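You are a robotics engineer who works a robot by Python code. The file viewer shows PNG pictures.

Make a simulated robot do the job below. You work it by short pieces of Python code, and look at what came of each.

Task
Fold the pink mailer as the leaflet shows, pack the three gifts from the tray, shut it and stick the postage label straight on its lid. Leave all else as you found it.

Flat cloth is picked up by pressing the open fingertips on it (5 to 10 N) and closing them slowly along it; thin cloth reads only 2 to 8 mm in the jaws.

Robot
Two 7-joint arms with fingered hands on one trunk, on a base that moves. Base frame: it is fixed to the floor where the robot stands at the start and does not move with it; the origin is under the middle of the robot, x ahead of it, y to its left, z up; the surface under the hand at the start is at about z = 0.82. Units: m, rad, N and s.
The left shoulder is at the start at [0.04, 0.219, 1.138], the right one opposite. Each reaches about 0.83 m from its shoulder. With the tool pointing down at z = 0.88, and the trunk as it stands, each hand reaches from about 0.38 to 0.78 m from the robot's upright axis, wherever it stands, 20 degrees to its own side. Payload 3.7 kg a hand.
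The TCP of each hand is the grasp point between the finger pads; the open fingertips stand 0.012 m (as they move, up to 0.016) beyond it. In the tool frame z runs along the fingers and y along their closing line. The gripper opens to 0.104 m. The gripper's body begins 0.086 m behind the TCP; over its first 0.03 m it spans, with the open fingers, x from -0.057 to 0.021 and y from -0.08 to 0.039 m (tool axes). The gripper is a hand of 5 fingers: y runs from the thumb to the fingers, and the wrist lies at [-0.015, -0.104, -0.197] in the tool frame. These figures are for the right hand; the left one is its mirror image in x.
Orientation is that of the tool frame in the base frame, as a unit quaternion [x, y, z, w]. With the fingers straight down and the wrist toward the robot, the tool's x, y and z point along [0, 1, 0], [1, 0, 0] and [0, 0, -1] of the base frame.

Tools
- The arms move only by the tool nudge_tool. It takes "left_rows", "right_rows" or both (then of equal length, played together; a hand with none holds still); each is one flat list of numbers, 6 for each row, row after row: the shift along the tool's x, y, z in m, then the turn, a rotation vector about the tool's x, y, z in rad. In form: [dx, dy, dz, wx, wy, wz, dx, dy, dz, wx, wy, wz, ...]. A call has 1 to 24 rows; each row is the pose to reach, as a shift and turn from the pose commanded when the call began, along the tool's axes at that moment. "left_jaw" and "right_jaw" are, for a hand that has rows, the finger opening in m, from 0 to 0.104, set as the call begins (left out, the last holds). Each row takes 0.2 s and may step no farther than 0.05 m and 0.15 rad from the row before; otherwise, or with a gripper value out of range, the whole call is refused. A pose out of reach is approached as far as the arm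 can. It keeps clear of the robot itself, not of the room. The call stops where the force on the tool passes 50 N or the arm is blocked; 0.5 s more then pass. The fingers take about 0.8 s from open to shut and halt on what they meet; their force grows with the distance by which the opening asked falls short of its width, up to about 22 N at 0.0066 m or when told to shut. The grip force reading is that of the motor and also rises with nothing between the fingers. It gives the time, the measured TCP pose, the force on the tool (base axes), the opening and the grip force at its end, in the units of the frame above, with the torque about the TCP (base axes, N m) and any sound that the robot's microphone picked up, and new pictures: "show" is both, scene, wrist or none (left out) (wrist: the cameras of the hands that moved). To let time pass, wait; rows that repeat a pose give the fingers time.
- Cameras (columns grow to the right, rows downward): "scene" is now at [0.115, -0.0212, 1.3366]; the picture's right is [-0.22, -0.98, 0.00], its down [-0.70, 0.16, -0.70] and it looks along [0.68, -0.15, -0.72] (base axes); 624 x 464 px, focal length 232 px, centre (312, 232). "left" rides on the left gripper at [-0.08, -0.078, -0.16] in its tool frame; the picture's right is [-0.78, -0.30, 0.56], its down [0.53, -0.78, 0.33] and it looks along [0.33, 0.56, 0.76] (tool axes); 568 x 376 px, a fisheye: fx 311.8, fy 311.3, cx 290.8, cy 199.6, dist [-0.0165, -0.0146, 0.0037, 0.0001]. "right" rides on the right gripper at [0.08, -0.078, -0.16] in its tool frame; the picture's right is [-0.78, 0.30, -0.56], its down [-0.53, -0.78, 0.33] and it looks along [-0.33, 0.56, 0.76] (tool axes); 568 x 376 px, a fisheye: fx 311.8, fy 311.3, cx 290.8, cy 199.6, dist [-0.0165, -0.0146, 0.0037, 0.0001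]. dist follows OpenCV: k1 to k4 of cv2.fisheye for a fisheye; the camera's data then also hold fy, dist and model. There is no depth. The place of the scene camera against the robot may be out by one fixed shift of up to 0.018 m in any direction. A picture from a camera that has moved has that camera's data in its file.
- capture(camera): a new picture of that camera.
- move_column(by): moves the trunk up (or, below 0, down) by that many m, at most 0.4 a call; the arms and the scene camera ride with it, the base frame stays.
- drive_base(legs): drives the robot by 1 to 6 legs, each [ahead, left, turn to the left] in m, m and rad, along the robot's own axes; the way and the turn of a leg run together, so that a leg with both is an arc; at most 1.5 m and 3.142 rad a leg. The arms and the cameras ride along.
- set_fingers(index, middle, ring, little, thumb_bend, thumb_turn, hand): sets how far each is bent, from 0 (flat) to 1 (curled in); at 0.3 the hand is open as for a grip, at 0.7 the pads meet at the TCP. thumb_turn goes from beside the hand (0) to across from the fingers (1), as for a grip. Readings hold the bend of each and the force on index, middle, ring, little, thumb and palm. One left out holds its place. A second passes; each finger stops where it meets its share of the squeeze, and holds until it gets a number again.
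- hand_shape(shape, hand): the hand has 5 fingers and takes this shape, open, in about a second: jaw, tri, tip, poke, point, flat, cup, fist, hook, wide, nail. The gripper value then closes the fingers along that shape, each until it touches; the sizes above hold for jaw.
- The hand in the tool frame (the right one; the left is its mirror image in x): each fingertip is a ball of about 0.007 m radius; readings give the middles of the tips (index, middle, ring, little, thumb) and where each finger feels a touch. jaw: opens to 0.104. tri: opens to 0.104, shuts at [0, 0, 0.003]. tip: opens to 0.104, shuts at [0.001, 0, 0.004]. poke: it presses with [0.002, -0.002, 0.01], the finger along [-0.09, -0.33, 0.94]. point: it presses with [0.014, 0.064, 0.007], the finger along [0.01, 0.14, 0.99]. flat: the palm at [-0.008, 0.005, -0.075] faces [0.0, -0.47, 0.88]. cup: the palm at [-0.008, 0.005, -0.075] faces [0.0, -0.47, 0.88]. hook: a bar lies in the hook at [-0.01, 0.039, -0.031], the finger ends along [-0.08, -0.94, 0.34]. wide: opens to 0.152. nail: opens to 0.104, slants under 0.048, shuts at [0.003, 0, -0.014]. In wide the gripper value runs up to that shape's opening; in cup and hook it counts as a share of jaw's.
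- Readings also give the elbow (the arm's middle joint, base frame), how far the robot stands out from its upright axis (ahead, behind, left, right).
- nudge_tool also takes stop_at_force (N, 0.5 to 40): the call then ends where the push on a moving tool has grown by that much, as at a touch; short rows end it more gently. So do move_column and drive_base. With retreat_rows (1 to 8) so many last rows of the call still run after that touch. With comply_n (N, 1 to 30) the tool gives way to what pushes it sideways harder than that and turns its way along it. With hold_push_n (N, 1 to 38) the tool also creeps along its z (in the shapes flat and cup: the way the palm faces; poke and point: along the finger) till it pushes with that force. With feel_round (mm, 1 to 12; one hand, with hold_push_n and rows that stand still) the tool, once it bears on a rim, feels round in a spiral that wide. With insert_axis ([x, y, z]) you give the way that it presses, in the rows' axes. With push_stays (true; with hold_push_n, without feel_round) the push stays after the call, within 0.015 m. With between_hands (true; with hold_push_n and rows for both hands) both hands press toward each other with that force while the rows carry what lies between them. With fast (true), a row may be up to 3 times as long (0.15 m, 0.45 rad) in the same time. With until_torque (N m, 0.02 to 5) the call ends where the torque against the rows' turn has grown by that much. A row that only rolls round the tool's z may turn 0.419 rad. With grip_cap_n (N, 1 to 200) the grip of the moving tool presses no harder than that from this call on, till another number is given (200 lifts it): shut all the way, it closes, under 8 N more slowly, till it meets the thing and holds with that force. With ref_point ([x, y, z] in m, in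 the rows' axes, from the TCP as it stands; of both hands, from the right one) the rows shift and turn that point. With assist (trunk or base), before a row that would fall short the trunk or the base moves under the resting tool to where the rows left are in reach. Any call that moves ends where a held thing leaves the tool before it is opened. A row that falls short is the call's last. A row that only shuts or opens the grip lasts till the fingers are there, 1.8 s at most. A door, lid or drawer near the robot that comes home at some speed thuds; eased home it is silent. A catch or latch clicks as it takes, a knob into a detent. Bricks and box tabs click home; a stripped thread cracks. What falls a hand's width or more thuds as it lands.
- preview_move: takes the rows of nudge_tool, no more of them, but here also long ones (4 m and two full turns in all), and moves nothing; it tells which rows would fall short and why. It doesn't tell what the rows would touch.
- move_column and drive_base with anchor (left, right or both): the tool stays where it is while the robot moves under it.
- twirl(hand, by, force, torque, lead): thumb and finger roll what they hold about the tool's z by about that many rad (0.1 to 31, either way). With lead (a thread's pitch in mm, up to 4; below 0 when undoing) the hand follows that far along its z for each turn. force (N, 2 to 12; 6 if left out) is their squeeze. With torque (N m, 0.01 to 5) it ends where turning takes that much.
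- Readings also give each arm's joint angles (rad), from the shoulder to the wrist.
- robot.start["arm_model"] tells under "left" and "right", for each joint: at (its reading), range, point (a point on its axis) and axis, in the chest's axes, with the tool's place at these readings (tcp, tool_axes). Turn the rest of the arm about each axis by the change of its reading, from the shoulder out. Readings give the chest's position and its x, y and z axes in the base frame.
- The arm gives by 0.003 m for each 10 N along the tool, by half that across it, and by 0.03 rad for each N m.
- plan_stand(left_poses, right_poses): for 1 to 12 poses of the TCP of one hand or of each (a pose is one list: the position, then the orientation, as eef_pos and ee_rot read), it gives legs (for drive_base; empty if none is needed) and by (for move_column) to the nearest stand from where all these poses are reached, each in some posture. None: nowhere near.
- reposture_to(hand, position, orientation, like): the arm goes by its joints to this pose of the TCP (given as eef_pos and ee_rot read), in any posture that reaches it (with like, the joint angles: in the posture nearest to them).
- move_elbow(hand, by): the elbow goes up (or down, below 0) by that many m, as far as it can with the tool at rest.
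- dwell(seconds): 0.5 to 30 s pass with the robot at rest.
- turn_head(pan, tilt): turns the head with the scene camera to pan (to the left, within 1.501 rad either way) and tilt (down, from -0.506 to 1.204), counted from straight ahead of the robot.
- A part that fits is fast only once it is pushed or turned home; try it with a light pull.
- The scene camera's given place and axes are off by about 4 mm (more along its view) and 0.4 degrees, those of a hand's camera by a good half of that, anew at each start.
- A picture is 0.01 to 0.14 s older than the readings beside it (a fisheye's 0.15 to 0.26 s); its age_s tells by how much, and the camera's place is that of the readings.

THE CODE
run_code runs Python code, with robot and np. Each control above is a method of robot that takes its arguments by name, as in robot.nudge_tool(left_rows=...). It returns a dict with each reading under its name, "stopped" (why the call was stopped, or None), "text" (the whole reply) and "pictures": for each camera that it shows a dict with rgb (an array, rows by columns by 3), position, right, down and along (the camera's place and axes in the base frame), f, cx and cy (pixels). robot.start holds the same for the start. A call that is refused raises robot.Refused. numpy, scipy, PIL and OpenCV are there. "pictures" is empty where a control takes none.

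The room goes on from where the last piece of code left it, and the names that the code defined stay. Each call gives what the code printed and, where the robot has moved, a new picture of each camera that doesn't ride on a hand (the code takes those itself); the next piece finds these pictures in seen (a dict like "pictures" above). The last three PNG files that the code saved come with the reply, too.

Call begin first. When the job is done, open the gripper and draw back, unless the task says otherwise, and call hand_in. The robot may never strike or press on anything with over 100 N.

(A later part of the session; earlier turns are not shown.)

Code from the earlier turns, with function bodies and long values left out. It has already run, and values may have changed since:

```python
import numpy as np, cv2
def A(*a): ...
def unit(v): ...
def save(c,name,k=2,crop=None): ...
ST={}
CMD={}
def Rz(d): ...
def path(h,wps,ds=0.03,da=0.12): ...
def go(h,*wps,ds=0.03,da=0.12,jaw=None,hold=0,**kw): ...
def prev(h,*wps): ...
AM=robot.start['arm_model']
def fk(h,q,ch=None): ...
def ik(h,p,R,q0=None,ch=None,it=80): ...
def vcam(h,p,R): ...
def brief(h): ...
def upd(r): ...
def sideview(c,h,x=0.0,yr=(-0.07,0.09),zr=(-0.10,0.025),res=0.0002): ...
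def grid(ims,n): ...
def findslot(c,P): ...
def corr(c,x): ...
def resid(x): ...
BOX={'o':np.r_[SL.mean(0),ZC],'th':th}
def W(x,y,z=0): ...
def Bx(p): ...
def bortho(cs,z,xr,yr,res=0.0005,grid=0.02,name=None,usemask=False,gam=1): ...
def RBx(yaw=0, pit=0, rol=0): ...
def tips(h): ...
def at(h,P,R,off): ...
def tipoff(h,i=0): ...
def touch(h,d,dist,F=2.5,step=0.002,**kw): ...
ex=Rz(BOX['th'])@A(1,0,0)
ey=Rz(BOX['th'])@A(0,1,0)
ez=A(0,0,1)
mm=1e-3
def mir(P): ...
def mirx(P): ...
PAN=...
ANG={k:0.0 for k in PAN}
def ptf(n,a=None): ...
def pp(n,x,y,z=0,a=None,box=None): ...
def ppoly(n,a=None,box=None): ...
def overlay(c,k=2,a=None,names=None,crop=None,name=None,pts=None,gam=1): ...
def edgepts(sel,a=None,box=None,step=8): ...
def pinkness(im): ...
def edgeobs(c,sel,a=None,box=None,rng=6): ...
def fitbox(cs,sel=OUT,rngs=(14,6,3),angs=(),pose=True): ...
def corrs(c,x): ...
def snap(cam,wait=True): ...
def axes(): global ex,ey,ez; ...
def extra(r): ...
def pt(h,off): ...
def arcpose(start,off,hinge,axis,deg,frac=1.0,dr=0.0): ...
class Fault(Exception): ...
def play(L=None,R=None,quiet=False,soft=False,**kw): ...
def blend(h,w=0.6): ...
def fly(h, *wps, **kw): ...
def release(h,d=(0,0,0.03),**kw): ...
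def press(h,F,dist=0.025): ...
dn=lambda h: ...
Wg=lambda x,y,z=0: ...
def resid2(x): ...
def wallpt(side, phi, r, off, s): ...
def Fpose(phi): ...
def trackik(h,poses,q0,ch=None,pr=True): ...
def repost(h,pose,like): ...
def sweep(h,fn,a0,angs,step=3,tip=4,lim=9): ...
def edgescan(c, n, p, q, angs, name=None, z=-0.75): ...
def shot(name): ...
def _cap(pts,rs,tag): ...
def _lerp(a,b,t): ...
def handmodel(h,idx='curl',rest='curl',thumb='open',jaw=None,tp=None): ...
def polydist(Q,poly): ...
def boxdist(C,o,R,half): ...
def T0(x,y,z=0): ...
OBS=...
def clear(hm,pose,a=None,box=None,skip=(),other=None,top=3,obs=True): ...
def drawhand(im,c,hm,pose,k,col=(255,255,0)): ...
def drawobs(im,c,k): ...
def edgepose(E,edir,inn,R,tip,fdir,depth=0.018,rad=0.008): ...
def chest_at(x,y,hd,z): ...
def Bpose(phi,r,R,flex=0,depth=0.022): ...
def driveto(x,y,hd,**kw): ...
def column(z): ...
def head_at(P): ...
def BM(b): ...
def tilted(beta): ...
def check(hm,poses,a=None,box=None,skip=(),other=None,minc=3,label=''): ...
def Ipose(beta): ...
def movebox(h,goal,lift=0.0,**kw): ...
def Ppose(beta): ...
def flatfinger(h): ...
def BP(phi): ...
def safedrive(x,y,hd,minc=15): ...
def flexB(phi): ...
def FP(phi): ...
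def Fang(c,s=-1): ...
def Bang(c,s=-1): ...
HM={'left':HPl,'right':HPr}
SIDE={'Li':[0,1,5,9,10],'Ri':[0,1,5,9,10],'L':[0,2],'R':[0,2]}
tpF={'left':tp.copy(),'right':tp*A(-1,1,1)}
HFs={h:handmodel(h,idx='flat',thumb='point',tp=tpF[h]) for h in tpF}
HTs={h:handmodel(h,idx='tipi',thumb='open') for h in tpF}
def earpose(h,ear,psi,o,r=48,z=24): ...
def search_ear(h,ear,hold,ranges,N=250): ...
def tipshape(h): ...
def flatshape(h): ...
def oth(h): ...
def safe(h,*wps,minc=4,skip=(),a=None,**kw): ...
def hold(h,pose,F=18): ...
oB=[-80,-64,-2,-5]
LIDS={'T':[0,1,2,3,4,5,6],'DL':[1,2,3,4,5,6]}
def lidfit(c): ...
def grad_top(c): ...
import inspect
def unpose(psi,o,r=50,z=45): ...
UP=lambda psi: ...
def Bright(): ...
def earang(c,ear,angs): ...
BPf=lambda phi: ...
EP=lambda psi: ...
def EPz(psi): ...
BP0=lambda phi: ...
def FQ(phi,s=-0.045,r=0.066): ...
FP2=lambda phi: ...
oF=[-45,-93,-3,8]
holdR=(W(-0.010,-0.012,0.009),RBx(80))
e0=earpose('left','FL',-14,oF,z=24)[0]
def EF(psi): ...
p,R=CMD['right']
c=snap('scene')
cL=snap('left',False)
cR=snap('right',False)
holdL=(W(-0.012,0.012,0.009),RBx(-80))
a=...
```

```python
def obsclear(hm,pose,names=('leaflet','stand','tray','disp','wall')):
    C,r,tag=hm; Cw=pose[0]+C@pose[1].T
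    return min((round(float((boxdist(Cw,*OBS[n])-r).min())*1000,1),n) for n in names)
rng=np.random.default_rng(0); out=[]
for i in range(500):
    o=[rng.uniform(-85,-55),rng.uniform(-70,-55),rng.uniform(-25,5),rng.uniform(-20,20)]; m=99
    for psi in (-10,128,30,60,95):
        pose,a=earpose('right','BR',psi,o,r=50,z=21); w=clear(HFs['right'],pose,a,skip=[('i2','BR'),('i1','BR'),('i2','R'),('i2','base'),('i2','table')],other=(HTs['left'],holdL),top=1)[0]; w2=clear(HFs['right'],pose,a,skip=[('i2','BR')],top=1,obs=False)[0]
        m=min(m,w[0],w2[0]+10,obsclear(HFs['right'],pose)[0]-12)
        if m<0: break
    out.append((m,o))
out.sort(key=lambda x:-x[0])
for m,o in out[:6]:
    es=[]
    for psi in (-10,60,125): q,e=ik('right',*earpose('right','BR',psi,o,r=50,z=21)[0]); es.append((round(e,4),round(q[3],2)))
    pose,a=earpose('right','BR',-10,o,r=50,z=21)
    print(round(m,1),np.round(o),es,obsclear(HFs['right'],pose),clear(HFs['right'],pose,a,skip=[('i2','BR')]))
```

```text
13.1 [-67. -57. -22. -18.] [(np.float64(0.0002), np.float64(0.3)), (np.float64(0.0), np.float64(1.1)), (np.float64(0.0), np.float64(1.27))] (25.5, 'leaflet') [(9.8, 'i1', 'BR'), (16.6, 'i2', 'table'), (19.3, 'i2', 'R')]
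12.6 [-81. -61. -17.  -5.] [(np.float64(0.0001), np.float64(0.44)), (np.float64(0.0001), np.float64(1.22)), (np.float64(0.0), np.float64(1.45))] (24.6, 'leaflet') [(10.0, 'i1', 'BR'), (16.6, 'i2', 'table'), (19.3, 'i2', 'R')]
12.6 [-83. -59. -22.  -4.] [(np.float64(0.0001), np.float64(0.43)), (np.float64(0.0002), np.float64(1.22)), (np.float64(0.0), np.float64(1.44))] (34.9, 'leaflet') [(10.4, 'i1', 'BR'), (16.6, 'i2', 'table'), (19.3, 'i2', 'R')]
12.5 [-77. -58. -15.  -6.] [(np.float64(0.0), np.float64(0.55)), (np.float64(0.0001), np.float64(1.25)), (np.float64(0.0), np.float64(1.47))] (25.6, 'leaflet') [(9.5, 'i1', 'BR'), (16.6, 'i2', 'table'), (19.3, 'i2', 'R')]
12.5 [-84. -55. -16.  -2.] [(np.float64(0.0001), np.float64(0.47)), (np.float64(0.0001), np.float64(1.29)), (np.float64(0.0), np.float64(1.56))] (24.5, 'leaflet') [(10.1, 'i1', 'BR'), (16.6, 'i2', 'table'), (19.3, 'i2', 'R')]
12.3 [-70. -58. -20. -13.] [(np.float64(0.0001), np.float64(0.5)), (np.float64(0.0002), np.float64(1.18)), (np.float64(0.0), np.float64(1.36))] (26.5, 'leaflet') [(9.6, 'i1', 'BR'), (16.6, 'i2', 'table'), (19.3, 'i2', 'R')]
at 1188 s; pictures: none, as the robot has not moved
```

```python
safedrive(-0.073,-0.234,0,minc=8)
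c=snap('scene'); cL=snap('left',False); cR=snap('right',False)
fitbox([c,cL,cR],sel={**SIDE,**LIDS},angs=('B',),rngs=(8,4,3)); axes()
holdL=(W(-0.014,0.012,0.009),RBx(-80))
hold('left',holdL,18)
oBR=[-75,-58,-18,-6]
EBR=lambda psi: earpose('right','BR',psi,oBR,r=50,z=21)[0]
e0=EBR(-10)
p,R=CMD['right']
w1=(e0[0]-ey*0.03-ex*0.09+ez*0.03,e0[1]); w2=(e0[0]-ey*0.032-ex*0.03+ez*0.005,e0[1]); w3=(e0[0]-ey*0.030,e0[1])
print([obsclear(HFs['right'],w) for w in (w1,w2,w3,e0)])
safe('right',(p-ex*0.02-ey*0.03,R),w1,minc=6)
c=snap('scene'); lidfit(c); cR=snap('right',False)
im=overlay(c,2); drawobs(im,c,2) if False else None; save(im,'a.png',1); overlay(cR,2,name='c.png')
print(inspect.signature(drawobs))
```

```text
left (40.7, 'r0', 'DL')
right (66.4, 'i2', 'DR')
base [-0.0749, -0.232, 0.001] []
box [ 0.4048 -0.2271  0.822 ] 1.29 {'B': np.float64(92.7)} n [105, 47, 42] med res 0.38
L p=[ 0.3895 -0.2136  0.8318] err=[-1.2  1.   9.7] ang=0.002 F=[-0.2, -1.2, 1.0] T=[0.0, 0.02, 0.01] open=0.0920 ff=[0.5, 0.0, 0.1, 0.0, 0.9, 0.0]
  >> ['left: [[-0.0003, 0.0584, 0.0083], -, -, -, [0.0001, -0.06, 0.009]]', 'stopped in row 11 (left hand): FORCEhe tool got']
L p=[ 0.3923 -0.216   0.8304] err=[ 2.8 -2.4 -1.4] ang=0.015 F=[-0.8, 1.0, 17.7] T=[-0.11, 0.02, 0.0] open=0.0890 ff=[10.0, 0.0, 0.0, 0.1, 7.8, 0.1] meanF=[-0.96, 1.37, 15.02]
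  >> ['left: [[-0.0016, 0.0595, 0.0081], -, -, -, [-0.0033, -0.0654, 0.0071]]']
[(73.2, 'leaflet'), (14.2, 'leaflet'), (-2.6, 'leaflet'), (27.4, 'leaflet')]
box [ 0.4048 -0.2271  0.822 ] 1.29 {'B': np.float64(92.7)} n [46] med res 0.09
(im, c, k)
at 1204 s; pictures: scene, a.png, c.png
```

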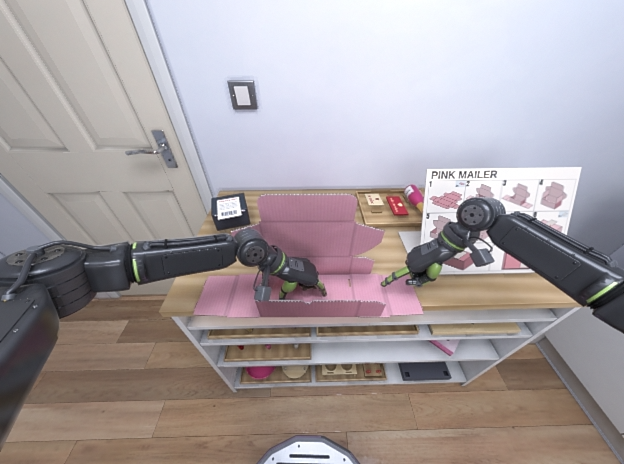

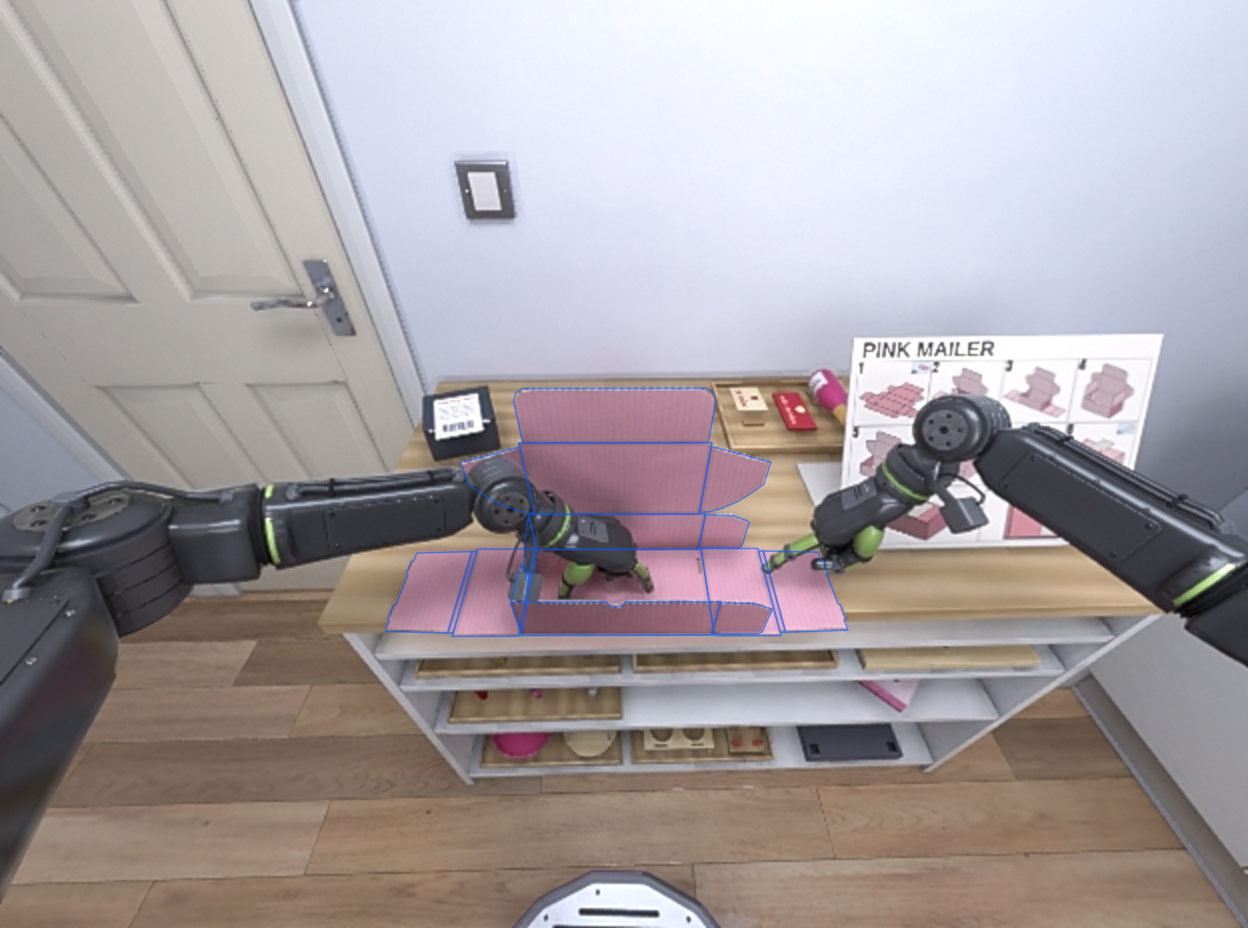

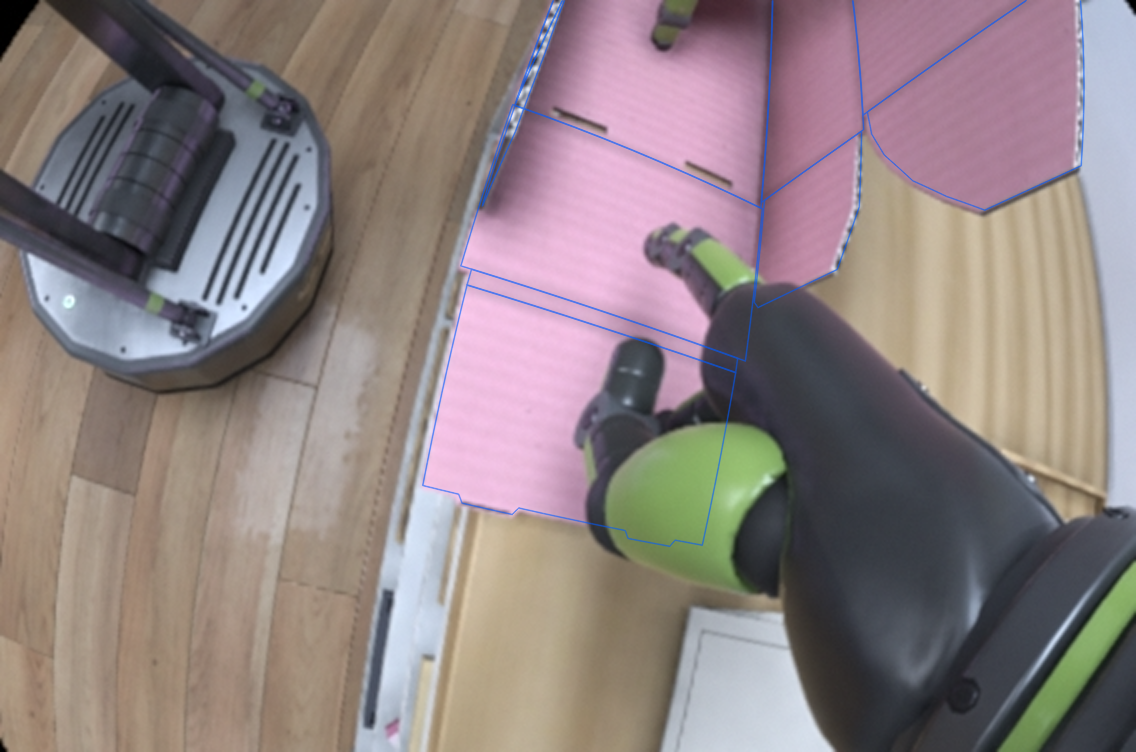

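```python
def tp(X,Y,Z,R,h='right'): return at(None,W(X/1000,Y/1000,Z/1000),R,tpF[h][0])
rng=np.random.default_rng(0); out=[]
for i in range(400):
    e=(rng.uniform(40,95),rng.uniform(-45,-15),rng.uniform(-25,25)); R=RBx(*e); m=99
    for X,Y in((81,-197),(66,-197),(40,-197),(81,-172)):
        pose=tp(X,Y,20,R); m=min(m,clear(HFs['right'],pose,skip=[('i2','BR'),('i2','R'),('i2','table')],top=1)[0][0]+8,obsclear(HFs['right'],pose)[0]-8)
        if m<5: break
    out.append((m,e))
out.sort(key=lambda x:-x[0])
for m,e in out[:6]:
    R=RBx(*e); pose=tp(81,-197,20,R); q,er=ik('right',*pose); print(round(m,1),np.round(e),round(er,4),np.round(q,2),obsclear(HFs['right'],pose),clear(HFs['right'],tp(81,-172,20,R)))
im=overlay(c,2); drawobs(im,c,2); save(im,'a.png',1)
```

```text
18.1 [ 93. -43.  14.] 0.0 [ 1.41  0.2  -1.4   0.41  1.32 -1.68 -1.29] (29.7, 'leaflet') [(6.1, 'i2', 'BR'), (14.7, 'i2', 'table'), (16.4, 'i2', 'R')]
17.7 [ 91. -42.  11.] 0.0 [ 1.39  0.28 -1.38  0.57  1.33 -1.67 -1.22] (27.5, 'leaflet') [(6.1, 'i2', 'BR'), (14.7, 'i2', 'table'), (16.4, 'i2', 'R')]
17.5 [ 87. -44.  11.] 0.0 [ 1.39  0.29 -1.39  0.61  1.31 -1.69 -1.11] (26.9, 'leaflet') [(6.1, 'i2', 'BR'), (14.7, 'i2', 'table'), (16.4, 'i2', 'R')]
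17.1 [ 86. -45.   8.] 0.0001 [ 1.38  0.34 -1.39  0.73  1.29 -1.68 -1.06] (29.3, 'leaflet') [(6.1, 'i2', 'BR'), (14.7, 'i2', 'table'), (16.4, 'i2', 'R')]
16.8 [ 90. -45.   5.] 0.0 [ 1.38  0.37 -1.38  0.81  1.27 -1.65 -1.11] (33.1, 'leaflet') [(6.1, 'i2', 'BR'), (14.7, 'i2', 'table'), (16.4, 'i2', 'R')]
16.7 [ 59. -45.  21.] 0.0 [ 1.36  0.35 -1.34  0.58  1.46 -1.78 -0.59] (29.6, 'leaflet') [(6.1, 'i2', 'BR'), (14.7, 'i2', 'table'), (16.4, 'i2', 'R')]
at 1204 s; pictures: a.png
```

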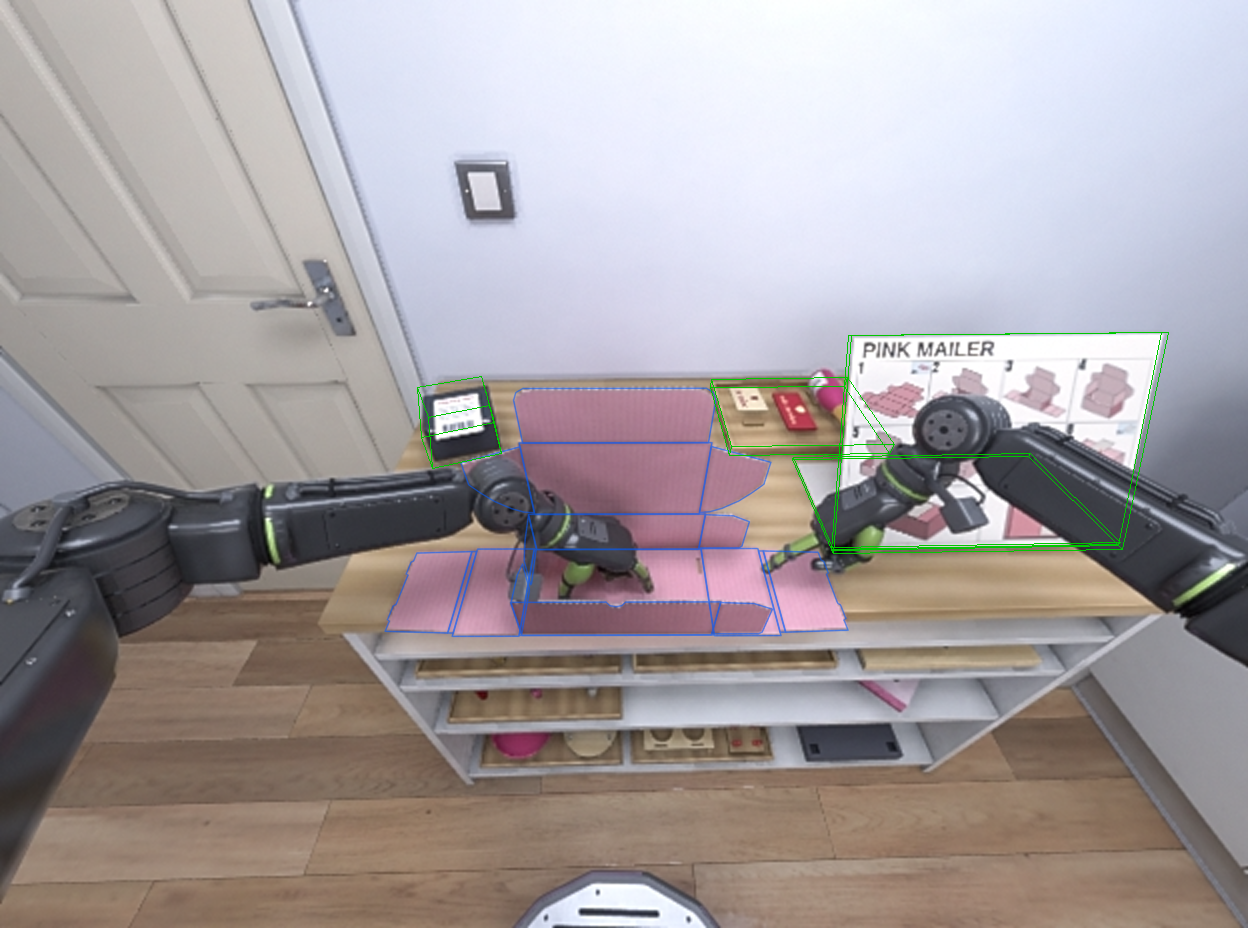

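```python
Rp=RBx(84,-41,0)
W1=[tp(20,-205,28,Rp),tp(50,-199,22,Rp),tp(82,-198,21,Rp),tp(82,-176,21,Rp),EBR(-8)]
print([obsclear(HFs['right'],w) for w in path('right',W1,ds=0.01)][::2])
safe('right',*W1[:3],minc=3,ds=0.015)
cR=snap('right'); overlay(cR,2,name='a.png'); print(brief('right'))
safe('right',*W1[3:],minc=2,ds=0.012)
print(Bx(tips('right')[0]))
cR=snap('right'); overlay(cR,2,name='b.png'); c=snap('scene',False); lidfit(c)
```

```text
[(68.5, 'leaflet'), (61.0, 'leaflet'), (53.9, 'leaflet'), (43.2, 'leaflet'), (34.7, 'leaflet'), (28.0, 'leaflet'), (26.2, 'leaflet'), (40.8, 'leaflet'), (44.3, 'leaflet'), (36.5, 'leaflet'), (26.9, 'leaflet')]
R p=[ 0.4946 -0.5126  0.8884] err=[-0.9 -0.1  0.5] ang=0.001 F=[0.7, -0.4, 0.6] T=[0.01, -0.01, 0.0] open=0.0460 ff=[0.1, 0.1, 0.0, 0.0, 0.0, 0.1] meanF=[-0.54, -0.2, -0.15]
[ 0.0831 -0.1663  0.0233]
box [ 0.4048 -0.2271  0.822 ] 1.29 {'B': np.float64(92.7)} n [46] med res 0.29
at 1216 s; pictures: scene, a.png, b.png
```

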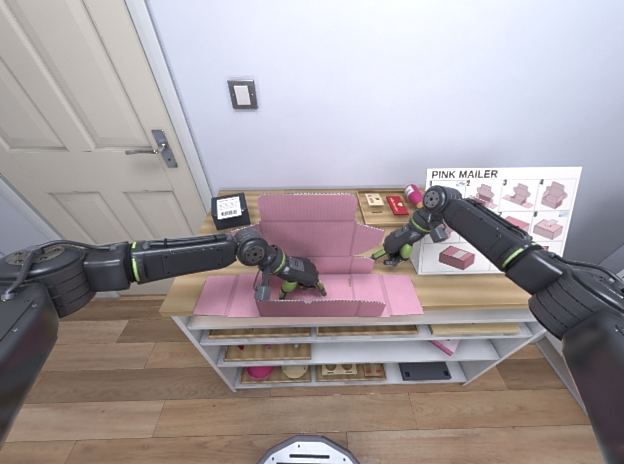

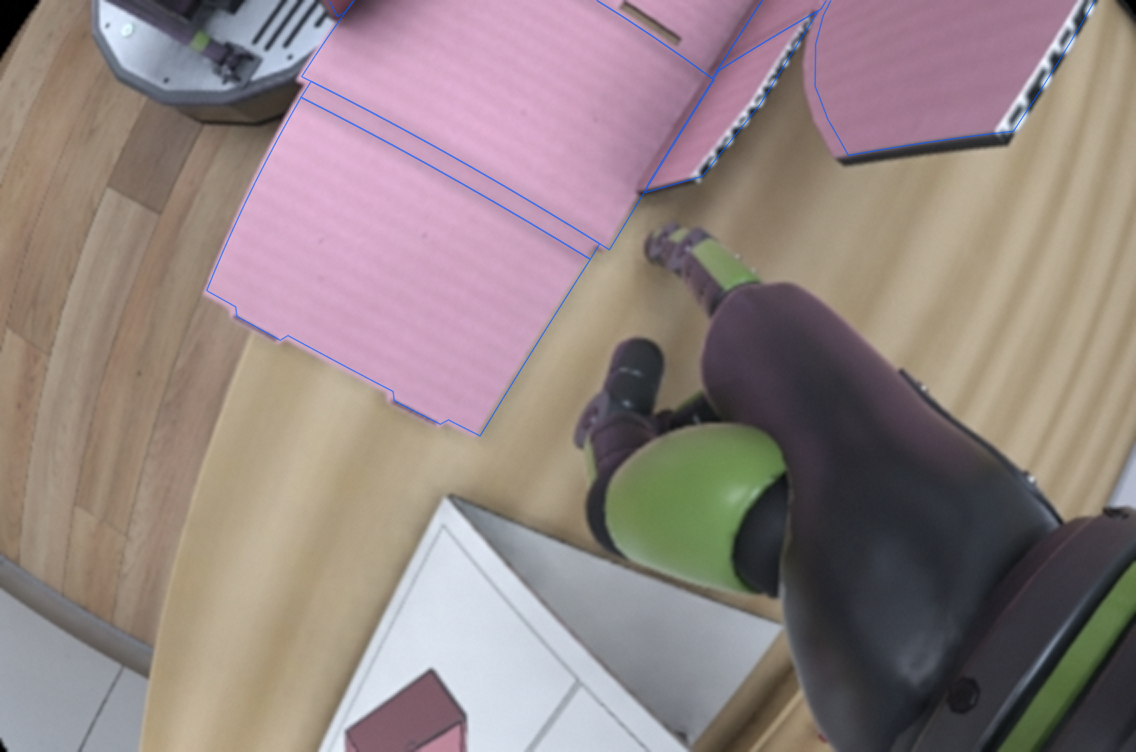

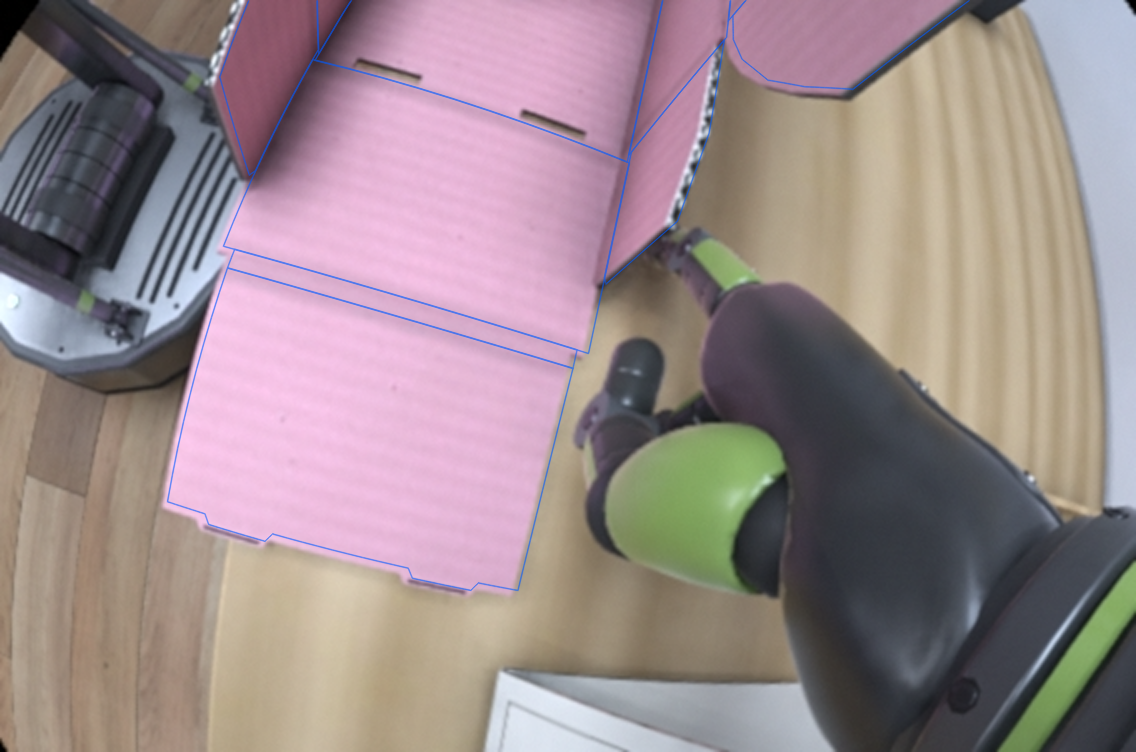

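```python
ANG['B']=91
sweep('right',EBR,-8,[15,35,60,90,110,128],step=4,tip=0,lim=5)
sweep('right',EBR,128,[84],step=5,tip=0,lim=4)
p,R=CMD['right']; go('right',(p-ey*0.03+ez*0.01,R),quiet=True)
ANG['BR']=92
c=snap('scene'); fitbox([c],sel=LIDS,angs=('B',),rngs=(14,6,3),pose=False); cL=snap('left',False); cR=snap('right',False)
fitbox([c,cR],sel={**SIDE,**LIDS},angs=('B',),rngs=(6,3)); axes()
ANG['F']=Fang(cR,-1)[0]; print(ANG['F'])
overlay(cL,2,name='b.png'); overlay(cR,2,name='c.png')
```

```text
15 F [ 0.92 -0.61 -0.14] |F| 1.11 ff [0.8, 0.0, 0.0, 0.0, 0.0, 0.1] tip [ 0.0675 -0.1645  0.0247] other [10.3, 0.0, 0.0, 0.0, 9.0, 0.0]
35 F [ 0.55 -0.73  0.14] |F| 0.93 ff [0.5, 0.0, 0.0, 0.0, 0.1, 0.0] tip [ 0.0547 -0.1686  0.0193] other [10.2, 0.0, 0.0, 0.0, 9.3, 0.0]
60 F [ 0.44 -0.82  0.05] |F| 0.93 ff [0.7, 0.1, 0.0, 0.0, 0.1, 0.0] tip [ 0.0299 -0.1594  0.0152] other [9.7, 0.1, 0.1, 0.0, 7.5, 0.1]
90 F [-0.08 -1.03  0.11] |F| 1.04 ff [0.9, 0.0, 0.1, 0.1, 0.0, 0.1] tip [ 0.0139 -0.1268  0.0224] other [9.3, 0.1, 0.1, 0.0, 7.8, 0.1]
110 F [-0.47 -0.92 -0.07] |F| 1.04 ff [0.4, 0.0, 0.1, 0.1, 0.1, 0.0] tip [ 0.0111 -0.1128  0.0178] other [9.6, 0.0, 0.1, 0.1, 8.4, 0.0]
128 F [-0.72 -0.94 -0.11] |F| 1.19 ff [1.0, 0.0, 0.1, 0.1, 0.0, 0.0] tip [ 0.0159 -0.0951  0.0164] other [9.3, 0.0, 0.1, 0.0, 9.0, 0.0]
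84 F [-0.04 -0.05  0.15] |F| 0.16 ff [0.1, 0.0, 0.0, 0.1, 0.0, 0.0] tip [ 0.0182 -0.134   0.0176] other [9.2, 0.0, 0.0, 0.0, 8.8, 0.0]
box [ 0.4048 -0.2271  0.822 ] 1.29 {'B': np.float64(87.5)} n [21] med res 0.18
box [ 0.4054 -0.2272  0.822 ] 0.94 {'B': np.float64(87.9)} n [59, 18] med res 0.26
87.5
at 1239 s; pictures: scene, b.png, c.png
```

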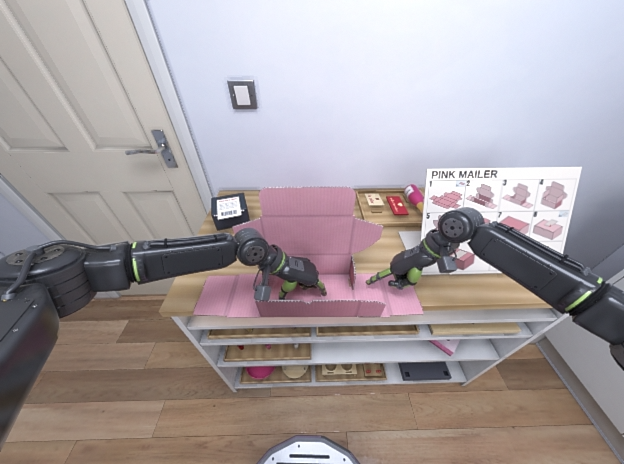

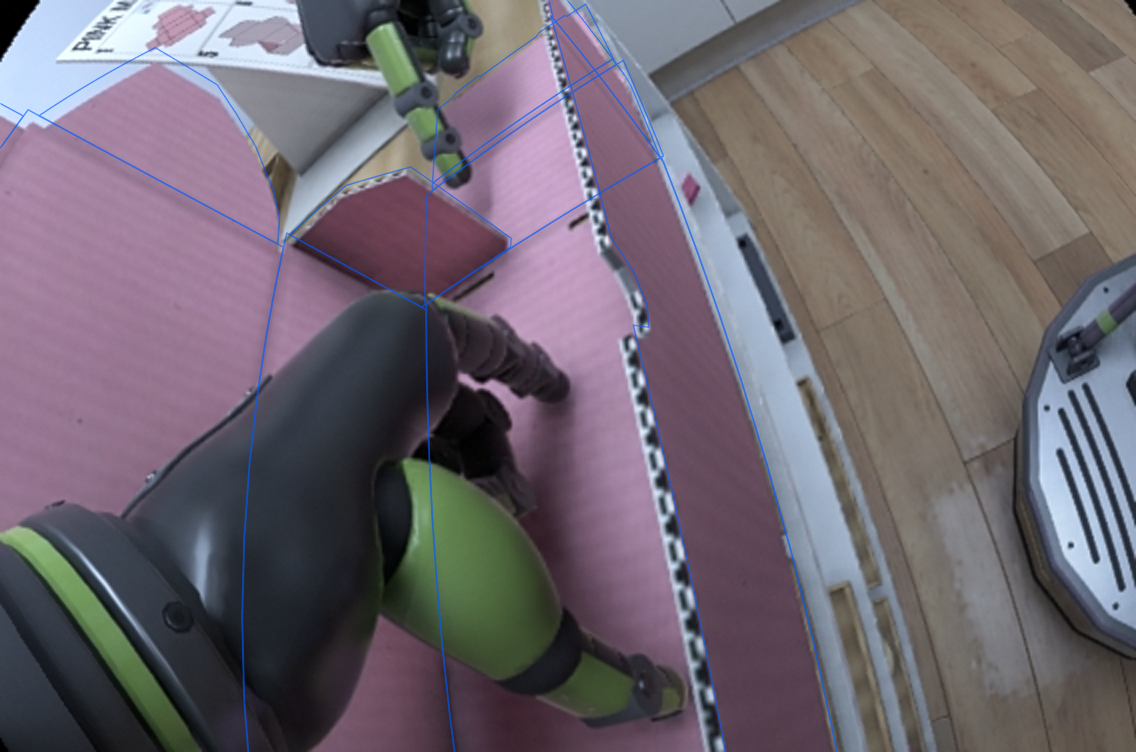

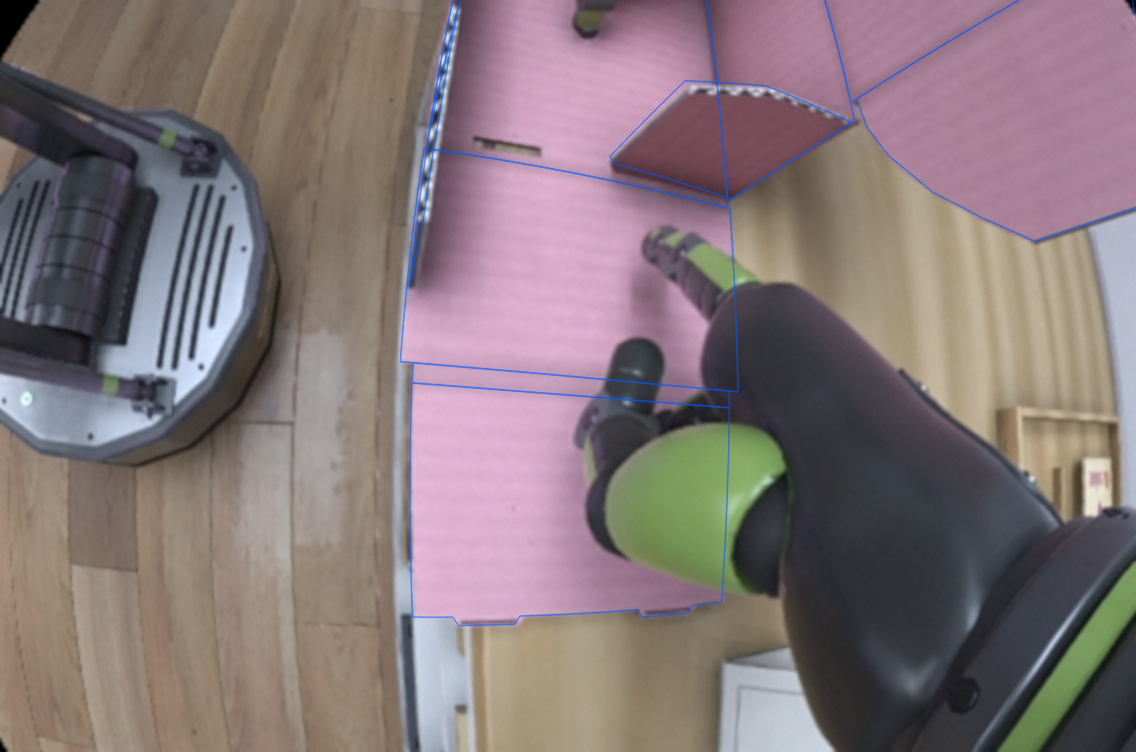

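```python
ANG['BR']=88; ANG['F']=89
oFR=[-50,-93,-3,8]
EFR=lambda psi: earpose('right','FR',psi,oFR,z=22)[0]
e0=EFR(-14)
p,R=CMD['right']
safe('right',(p-ey*0.06+ez*0.01,R),(e0[0]-ey*0.06+ez*0.01,e0[1]),e0,minc=4)
sweep('right',EFR,-14,[15,35,60,90,110,127],step=4,tip=0,lim=5)
sweep('right',EFR,127,[84],step=5,tip=0,lim=4)
p,R=CMD['right']; go('right',(p-ey*0.03+ez*0.01,R),quiet=True)
ANG['FR']=91
c=snap('scene'); cL=snap('left',False); cR=snap('right',False)
fitbox([c,cR],sel={**SIDE,**LIDS},angs=('B',),rngs=(6,3)); axes()
ANG['F']=edgescan(cL,'F',(-149,-20),(-149,-115),np.arange(70,110,0.25))[0]; print(ANG['F'])
overlay(cL,2,name='b.png'); overlay(cR,2,name='c.png')
```

```text
15 F [-0.68 -0.45  0.09] |F| 0.82 ff [1.0, 0.0, 0.0, 0.1, 0.0, 0.0] tip [-0.066  -0.1692  0.0208] other [10.1, 0.0, 0.0, 0.1, 7.8, 0.0]
35 F [-0.65 -0.69 -0.18] |F| 0.97 ff [0.7, 0.1, 0.0, 0.0, 0.0, 0.0] tip [-0.0545 -0.1676  0.016 ] other [9.8, 0.0, 0.0, 0.0, 8.5, 0.0]
60 F [-0.83 -1.31 -0.03] |F| 1.55 ff [1.2, 0.0, 0.1, 0.0, 0.0, 0.1] tip [-0.0275 -0.1459  0.0296] other [9.8, 0.1, 0.1, 0.1, 8.7, 0.1]
90 F [-0.21 -0.59 -0.03] |F| 0.62 ff [1.0, 0.0, 0.0, 0.0, 0.0, 0.0] tip [-0.0165 -0.1297  0.0243] other [10.1, 0.0, 0.0, 0.0, 8.2, 0.1]
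110 F [ 0.16 -0.78 -0.13] |F| 0.81 ff [0.6, 0.1, 0.0, 0.0, 0.0, 0.0] tip [-0.011  -0.1163  0.0201] other [9.8, 0.1, 0.0, 0.2, 8.8, 0.0]
127 F [ 0.68 -0.6  -0.08] |F| 0.91 ff [0.8, 0.1, 0.0, 0.0, 0.0, 0.0] tip [-0.0158 -0.1002  0.0212] other [9.7, 0.1, 0.0, 0.0, 8.9, 0.1]
84 F [-0.11  0.05  0.18] |F| 0.22 ff [0.0, 0.0, 0.0, 0.0, 0.0, 0.0] tip [-0.0217 -0.1317  0.0243] other [9.8, 0.0, 0.1, 0.1, 8.6, 0.0]
box [ 0.4056 -0.2274  0.822 ] 1.02 {'B': np.float64(87.8)} n [61, 8] med res 0.4
88.9
at 1266 s; pictures: scene, b.png, c.png
```

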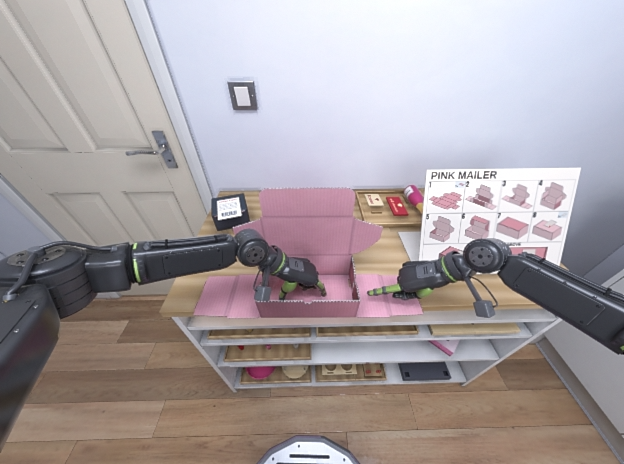

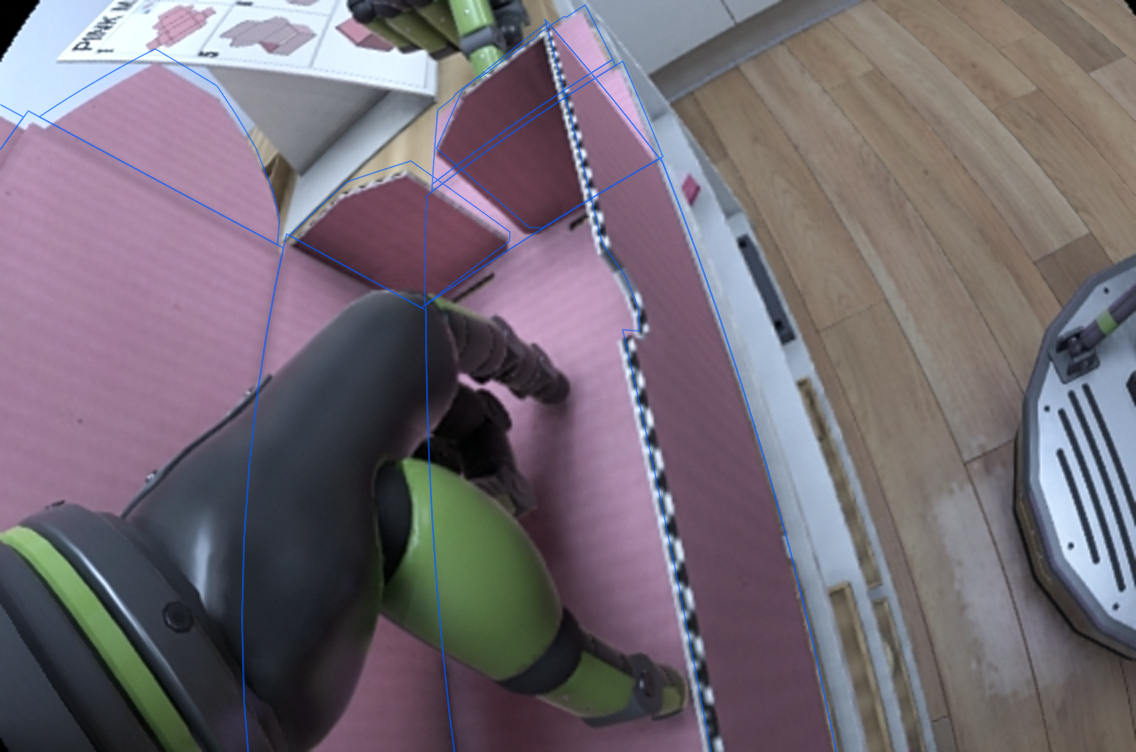

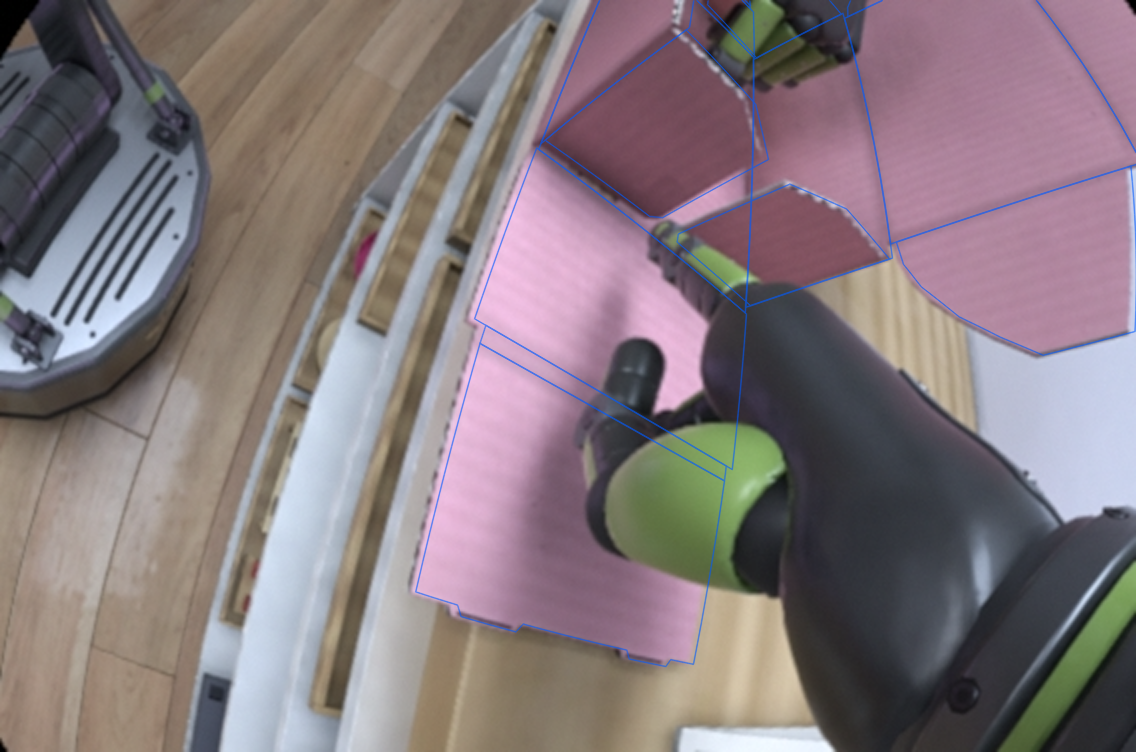

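```python
print('table edge in box frame',Bx(T0(-0.225,-0.2)),Bx(T0(-0.225,0.2)))
FD={'left':A(-0.0698,0.798,0.5985),'right':A(0.0698,0.798,0.5985)}
def Spose(h,phi,yaw=10,r=72,pits=(25,5),dep=None):
    n='R' if h=='right' else 'L'; s=-1 if h=='right' else 1
    a=dict(ANG); a[n]=phi; E=pp(n,-68,s*(123+r),-1.5,a); ed=unit(pp(n,-68,s*(124+r),-1.5,a)-E); inn=unit(pp(n,-68,s*(123+r),0,a)-E)
    R=RBx(-s*yaw,np.interp(phi,[10,70],pits),0); d=np.interp(phi,[12,30],[0.007,0.018]) if dep is None else dep
    pose,nn=edgepose(E,ed,inn,R,tpF[h][0],FD[h],d); a[n]=max(phi,0); return pose,a
for base in [(-0.075,-0.232,0),(-0.11,-0.232,0)]:
  ch=chest_at(*base,ST['chest position'][2]); q=None; rg=np.array(AM['right']['range'])
  for phi in (-8,0,10,20,40,70,90):
    pose,a=Spose('right',phi); q,e=ik('right',*pose,q,ch); print(phi,clear(HFs['right'],pose,a,skip=[('i2','R'),('i1','R')],other=oth('left')),round(e,4),np.round(q,2),round(float(np.minimum(q-rg[:,0],rg[:,1]-q).min()),2),fk('right',q,ch)[2][3])
print(AM['right']['range'])
prev('right',(CMD['right'][0]-ey*0.05+ez*0.05-ex*0.08,CMD['right'][1]),(Spose('right',-8)[0][0]-ex*0.03+ez*0.05,Spose('right',-8)[0][1]),(Spose('right',-8)[0][0]-ex*0.03,Spose('right',-8)[0][1]),Spose('right',-8)[0],Spose('right',40)[0],Spose('right',90)[0]);
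```

```text
table edge in box frame [-0.0396 -0.1983 -0.002 ] [-0.0484  0.2016 -0.002 ]
-8 [(15.3, 'i2', 'table'), (16.0, 'i2', 'Rs'), (20.6, 'i2', 'Ri')] 0.0 [-0.54  0.59 -0.25  2.11 -0.31 -0.43  0.75] 0.4 [-0.1549 -0.623   0.9381]
0 [(7.8, 'i2', 'Rs'), (13.6, 'i2', 'Ri'), (15.1, 'i2', 'table')] 0.0 [-0.55  0.61 -0.24  2.15 -0.29 -0.45  0.76] 0.37 [-0.1537 -0.6295  0.9423]
10 [(7.8, 'i2', 'Rs'), (13.6, 'i2', 'Ri'), (15.0, 'i2', 'table')] 0.0 [-0.55  0.64 -0.23  2.19 -0.27 -0.49  0.76] 0.32 [-0.1519 -0.6362  0.9466]
20 [(8.0, 'i1', 'Rs'), (13.5, 'i1', 'Ri'), (15.6, 'i2', 'table')] 0.0 [-0.5   0.71 -0.27  2.26 -0.18 -0.63  0.75] 0.25 [-0.1333 -0.654   0.953 ]
40 [(7.9, 'i1', 'Rs'), (13.0, 'i0', 'R'), (13.1, 'i1', 'Ri')] 0.0 [-0.35  0.79 -0.33  2.38  0.   -0.92  0.72] 0.13 [-0.0948 -0.6723  0.9568]
70 [(7.5, 'i1', 'Rs'), (11.5, 'i0', 'R'), (12.2, 'i1', 'Ri')] 0.004 [-0.02  0.79 -0.49  2.47  0.23 -1.36  0.72] 0.04 [-0.0219 -0.6693  0.9462]
90 [(0.3, 'i2', 'FR'), (5.4, 'i1', 'F'), (7.2, 'i1', 'Rs')] 0.006 [ 0.14  0.78 -0.68  2.47  0.2  -1.44  0.83] 0.04 [ 0.0149 -0.6651  0.9471]
-8 [(15.3, 'i2', 'table'), (16.0, 'i2', 'Rs'), (20.6, 'i2', 'Ri')] 0.0002 [-0.41  0.6  -0.29  2.05 -0.22 -0.47  0.71] 0.46 [-0.1565 -0.6257  0.9258]
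0 [(7.8, 'i2', 'Rs'), (13.6, 'i2', 'Ri'), (15.1, 'i2', 'table')] 0.0 [-0.41  0.63 -0.28  2.08 -0.2  -0.49  0.71] 0.43 [-0.1551 -0.6318  0.9297]
10 [(7.8, 'i2', 'Rs'), (13.6, 'i2', 'Ri'), (15.0, 'i2', 'table')] 0.0 [-0.41  0.65 -0.28  2.13 -0.18 -0.53  0.72] 0.39 [-0.1531 -0.6381  0.9338]
20 [(8.0, 'i1', 'Rs'), (13.5, 'i1', 'Ri'), (15.6, 'i2', 'table')] 0.0 [-0.35  0.71 -0.31  2.19 -0.09 -0.67  0.71] 0.32 [-0.135  -0.6533  0.9406]
40 [(7.9, 'i1', 'Rs'), (13.0, 'i0', 'R'), (13.1, 'i1', 'Ri')] 0.0 [-0.2   0.78 -0.38  2.3   0.08 -0.94  0.68] 0.22 [-0.0978 -0.6677  0.946 ]
70 [(7.5, 'i1', 'Rs'), (11.5, 'i0', 'R'), (12.2, 'i1', 'Ri')] 0.0 [ 0.06  0.72 -0.46  2.39  0.28 -1.37  0.64] 0.13 [-0.0368 -0.6534  0.9338]
90 [(0.3, 'i2', 'FR'), (5.4, 'i1', 'F'), (7.2, 'i1', 'Rs')] 0.0 [ 0.12  0.64 -0.53  2.39  0.23 -1.46  0.65] 0.12 [-0.0194 -0.6318  0.9201]
[[-1.15192, 2.96706], [-0.40143, 2.56563], [-2.56563, 2.56563], [0.03491, 2.51327], [-2.86234, 2.86234], [-2.00713, 2.00713], [-3.00197, 3.00197]]
every row is in reach
right fingertips at the last pose, as now bent (base frame): [[0.359, -0.357, 0.887], [0.257, -0.4, 0.908], [0.258, -0.415, 0.912], [0.259, -0.426, 0.917], [0.298, -0.37, 0.888]]
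at 1268 s; pictures: scene
```

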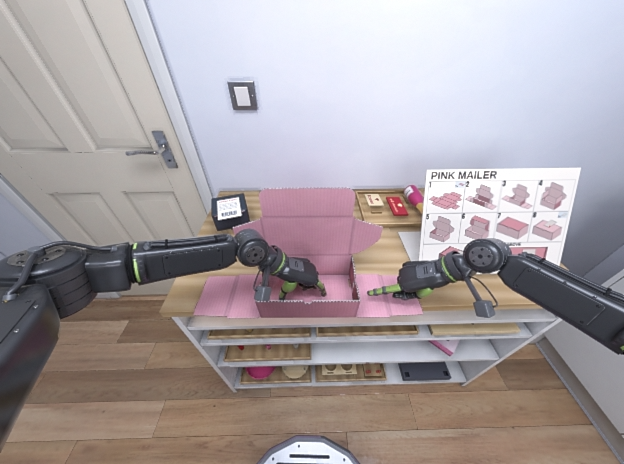

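```python
def pandist(hm,pose,n,a,tags):
    C,r,tag=hm; m=np.zeros(len(r),bool)
    for t in tags: m|=np.char.startswith(tag,t)
    Cw=pose[0]+C[m]@pose[1].T; Cb=(Cw-BOX['o'])@Rz(BOX['th']); R,t=ptf(n,a)
    return float((polydist((Cb-t)@R+A(0,0,0.00075),np.array(PAN[n][1])*mm)-r[m]-0.00075).min())
def contact(h,n,x,y,R,a,side=-1,hm=None,off=None,tags=('i1','i2')):
    # fingertip over the panel point (x,y), moved along the normal till the finger just touches
    hm=hm or HM[h]; off=tpF[h][0] if off is None else off
    P=pp(n,x,y,-0.75,a); nr=unit(pp(n,x,y,side*10,a)-pp(n,x,y,0,a)); d=0.03
    for _ in range(12):
        g=pandist(hm,at(None,P+nr*d,R,off),n,a,tags); d-=g
        if abs(g)<5e-5: break
    return at(None,P+nr*d,R,off)
def Spose(h,phi,r=70):
    n='R' if h=='right' else 'L'; s=-1 if h=='right' else 1
    a=dict(ANG); a[n]=phi
    R=RBx(-s*np.interp(phi,[10,60,90],[12,38,55]),np.interp(phi,[10,70],[25,5]),0)
    pose=contact(h,n,np.interp(phi,[10,40],[-60,-48]),s*(123+r),R,a); a[n]=max(phi,0); return pose,a
q=None
for phi in (-8,0,10,20,40,60,75,90):
    pose,a=Spose('right',phi); q,e=ik('right',*pose,q); print(phi,clear(HFs['right'],pose,a,skip=[('i2','R'),('i1','R')],other=oth('left')),round(e,4),np.round(q,2),round(float(np.minimum(q-rg[:,0],rg[:,1]-q).min()),2))
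s0=Spose('right',-9)[0]
p,R=CMD['right']
safe('right',(p-ey*0.05+ez*0.04-ex*0.07,R),(s0[0]-ex*0.035+ez*0.05,s0[1]),(s0[0]-ex*0.03,s0[1]),minc=6)
safe('right',s0,minc=3,ds=0.01)
print(Bx(tips('right')[0]),brief('right'))
cR=snap('right'); overlay(cR,2,name='c.png')
```

```text
-8 [(12.0, 'i2', 'table'), (14.5, 'i1', 'Rs'), (18.9, 'i1', 'Ri')] 0.0 [-0.51  0.62 -0.25  2.1  -0.22 -0.41  0.69] 0.42
0 [(6.6, 'i2', 'Rs'), (12.0, 'i2', 'table'), (12.3, 'i1', 'Ri')] 0.0 [-0.52  0.64 -0.24  2.13 -0.2  -0.43  0.69] 0.38
10 [(6.5, 'i2', 'Rs'), (12.1, 'i1', 'Ri'), (12.6, 'i2', 'table')] 0.0 [-0.52  0.67 -0.23  2.17 -0.18 -0.47  0.7 ] 0.34
20 [(4.2, 'i1', 'Rs'), (9.2, 'i1', 'Ri'), (15.3, 'i2', 'table')] 0.0001 [-0.45  0.87 -0.27  2.21 -0.01 -0.51  0.7 ] 0.3
40 [(1.3, 'i1', 'Rs'), (3.3, 'i1', 'Ri'), (9.6, 'i0', 'R')] 0.0 [-0.17  1.19 -0.46  2.24  0.38 -0.53  0.62] 0.27
60 [(-20.3, 'wrist0', 'otherhand'), (5.1, 'i1', 'Rs'), (7.4, 'i1', 'Ri')] 0.0 [ 0.23  1.3  -0.71  2.22  0.89 -0.6   0.25] 0.29
75 [(-39.8, 'wrist0', 'otherhand'), (7.0, 'i2', 'Rs'), (11.5, 'i1', 'Ri')] 0.0002 [ 0.42  1.26 -0.77  2.16  1.19 -0.73 -0.06] 0.35
90 [(-34.0, 'wrist0', 'otherhand'), (3.9, 'i2', 'FR'), (8.1, 'i2', 'Rs')] 0.0001 [ 0.51  1.19 -0.8   2.08  1.37 -0.81 -0.31] 0.43
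[-0.0579 -0.1903 -0.0178] R p=[ 0.2772 -0.4482  0.7386] err=[-0.1  0.1  0.3] ang=0.002 F=[0.4, 0.4, 0.1] T=[-0.01, 0.0, 0.0] open=0.0480 ff=[0.0, 0.0, 0.0, 0.0, 0.1, 0.1]
at 1278 s; pictures: scene, c.png
```

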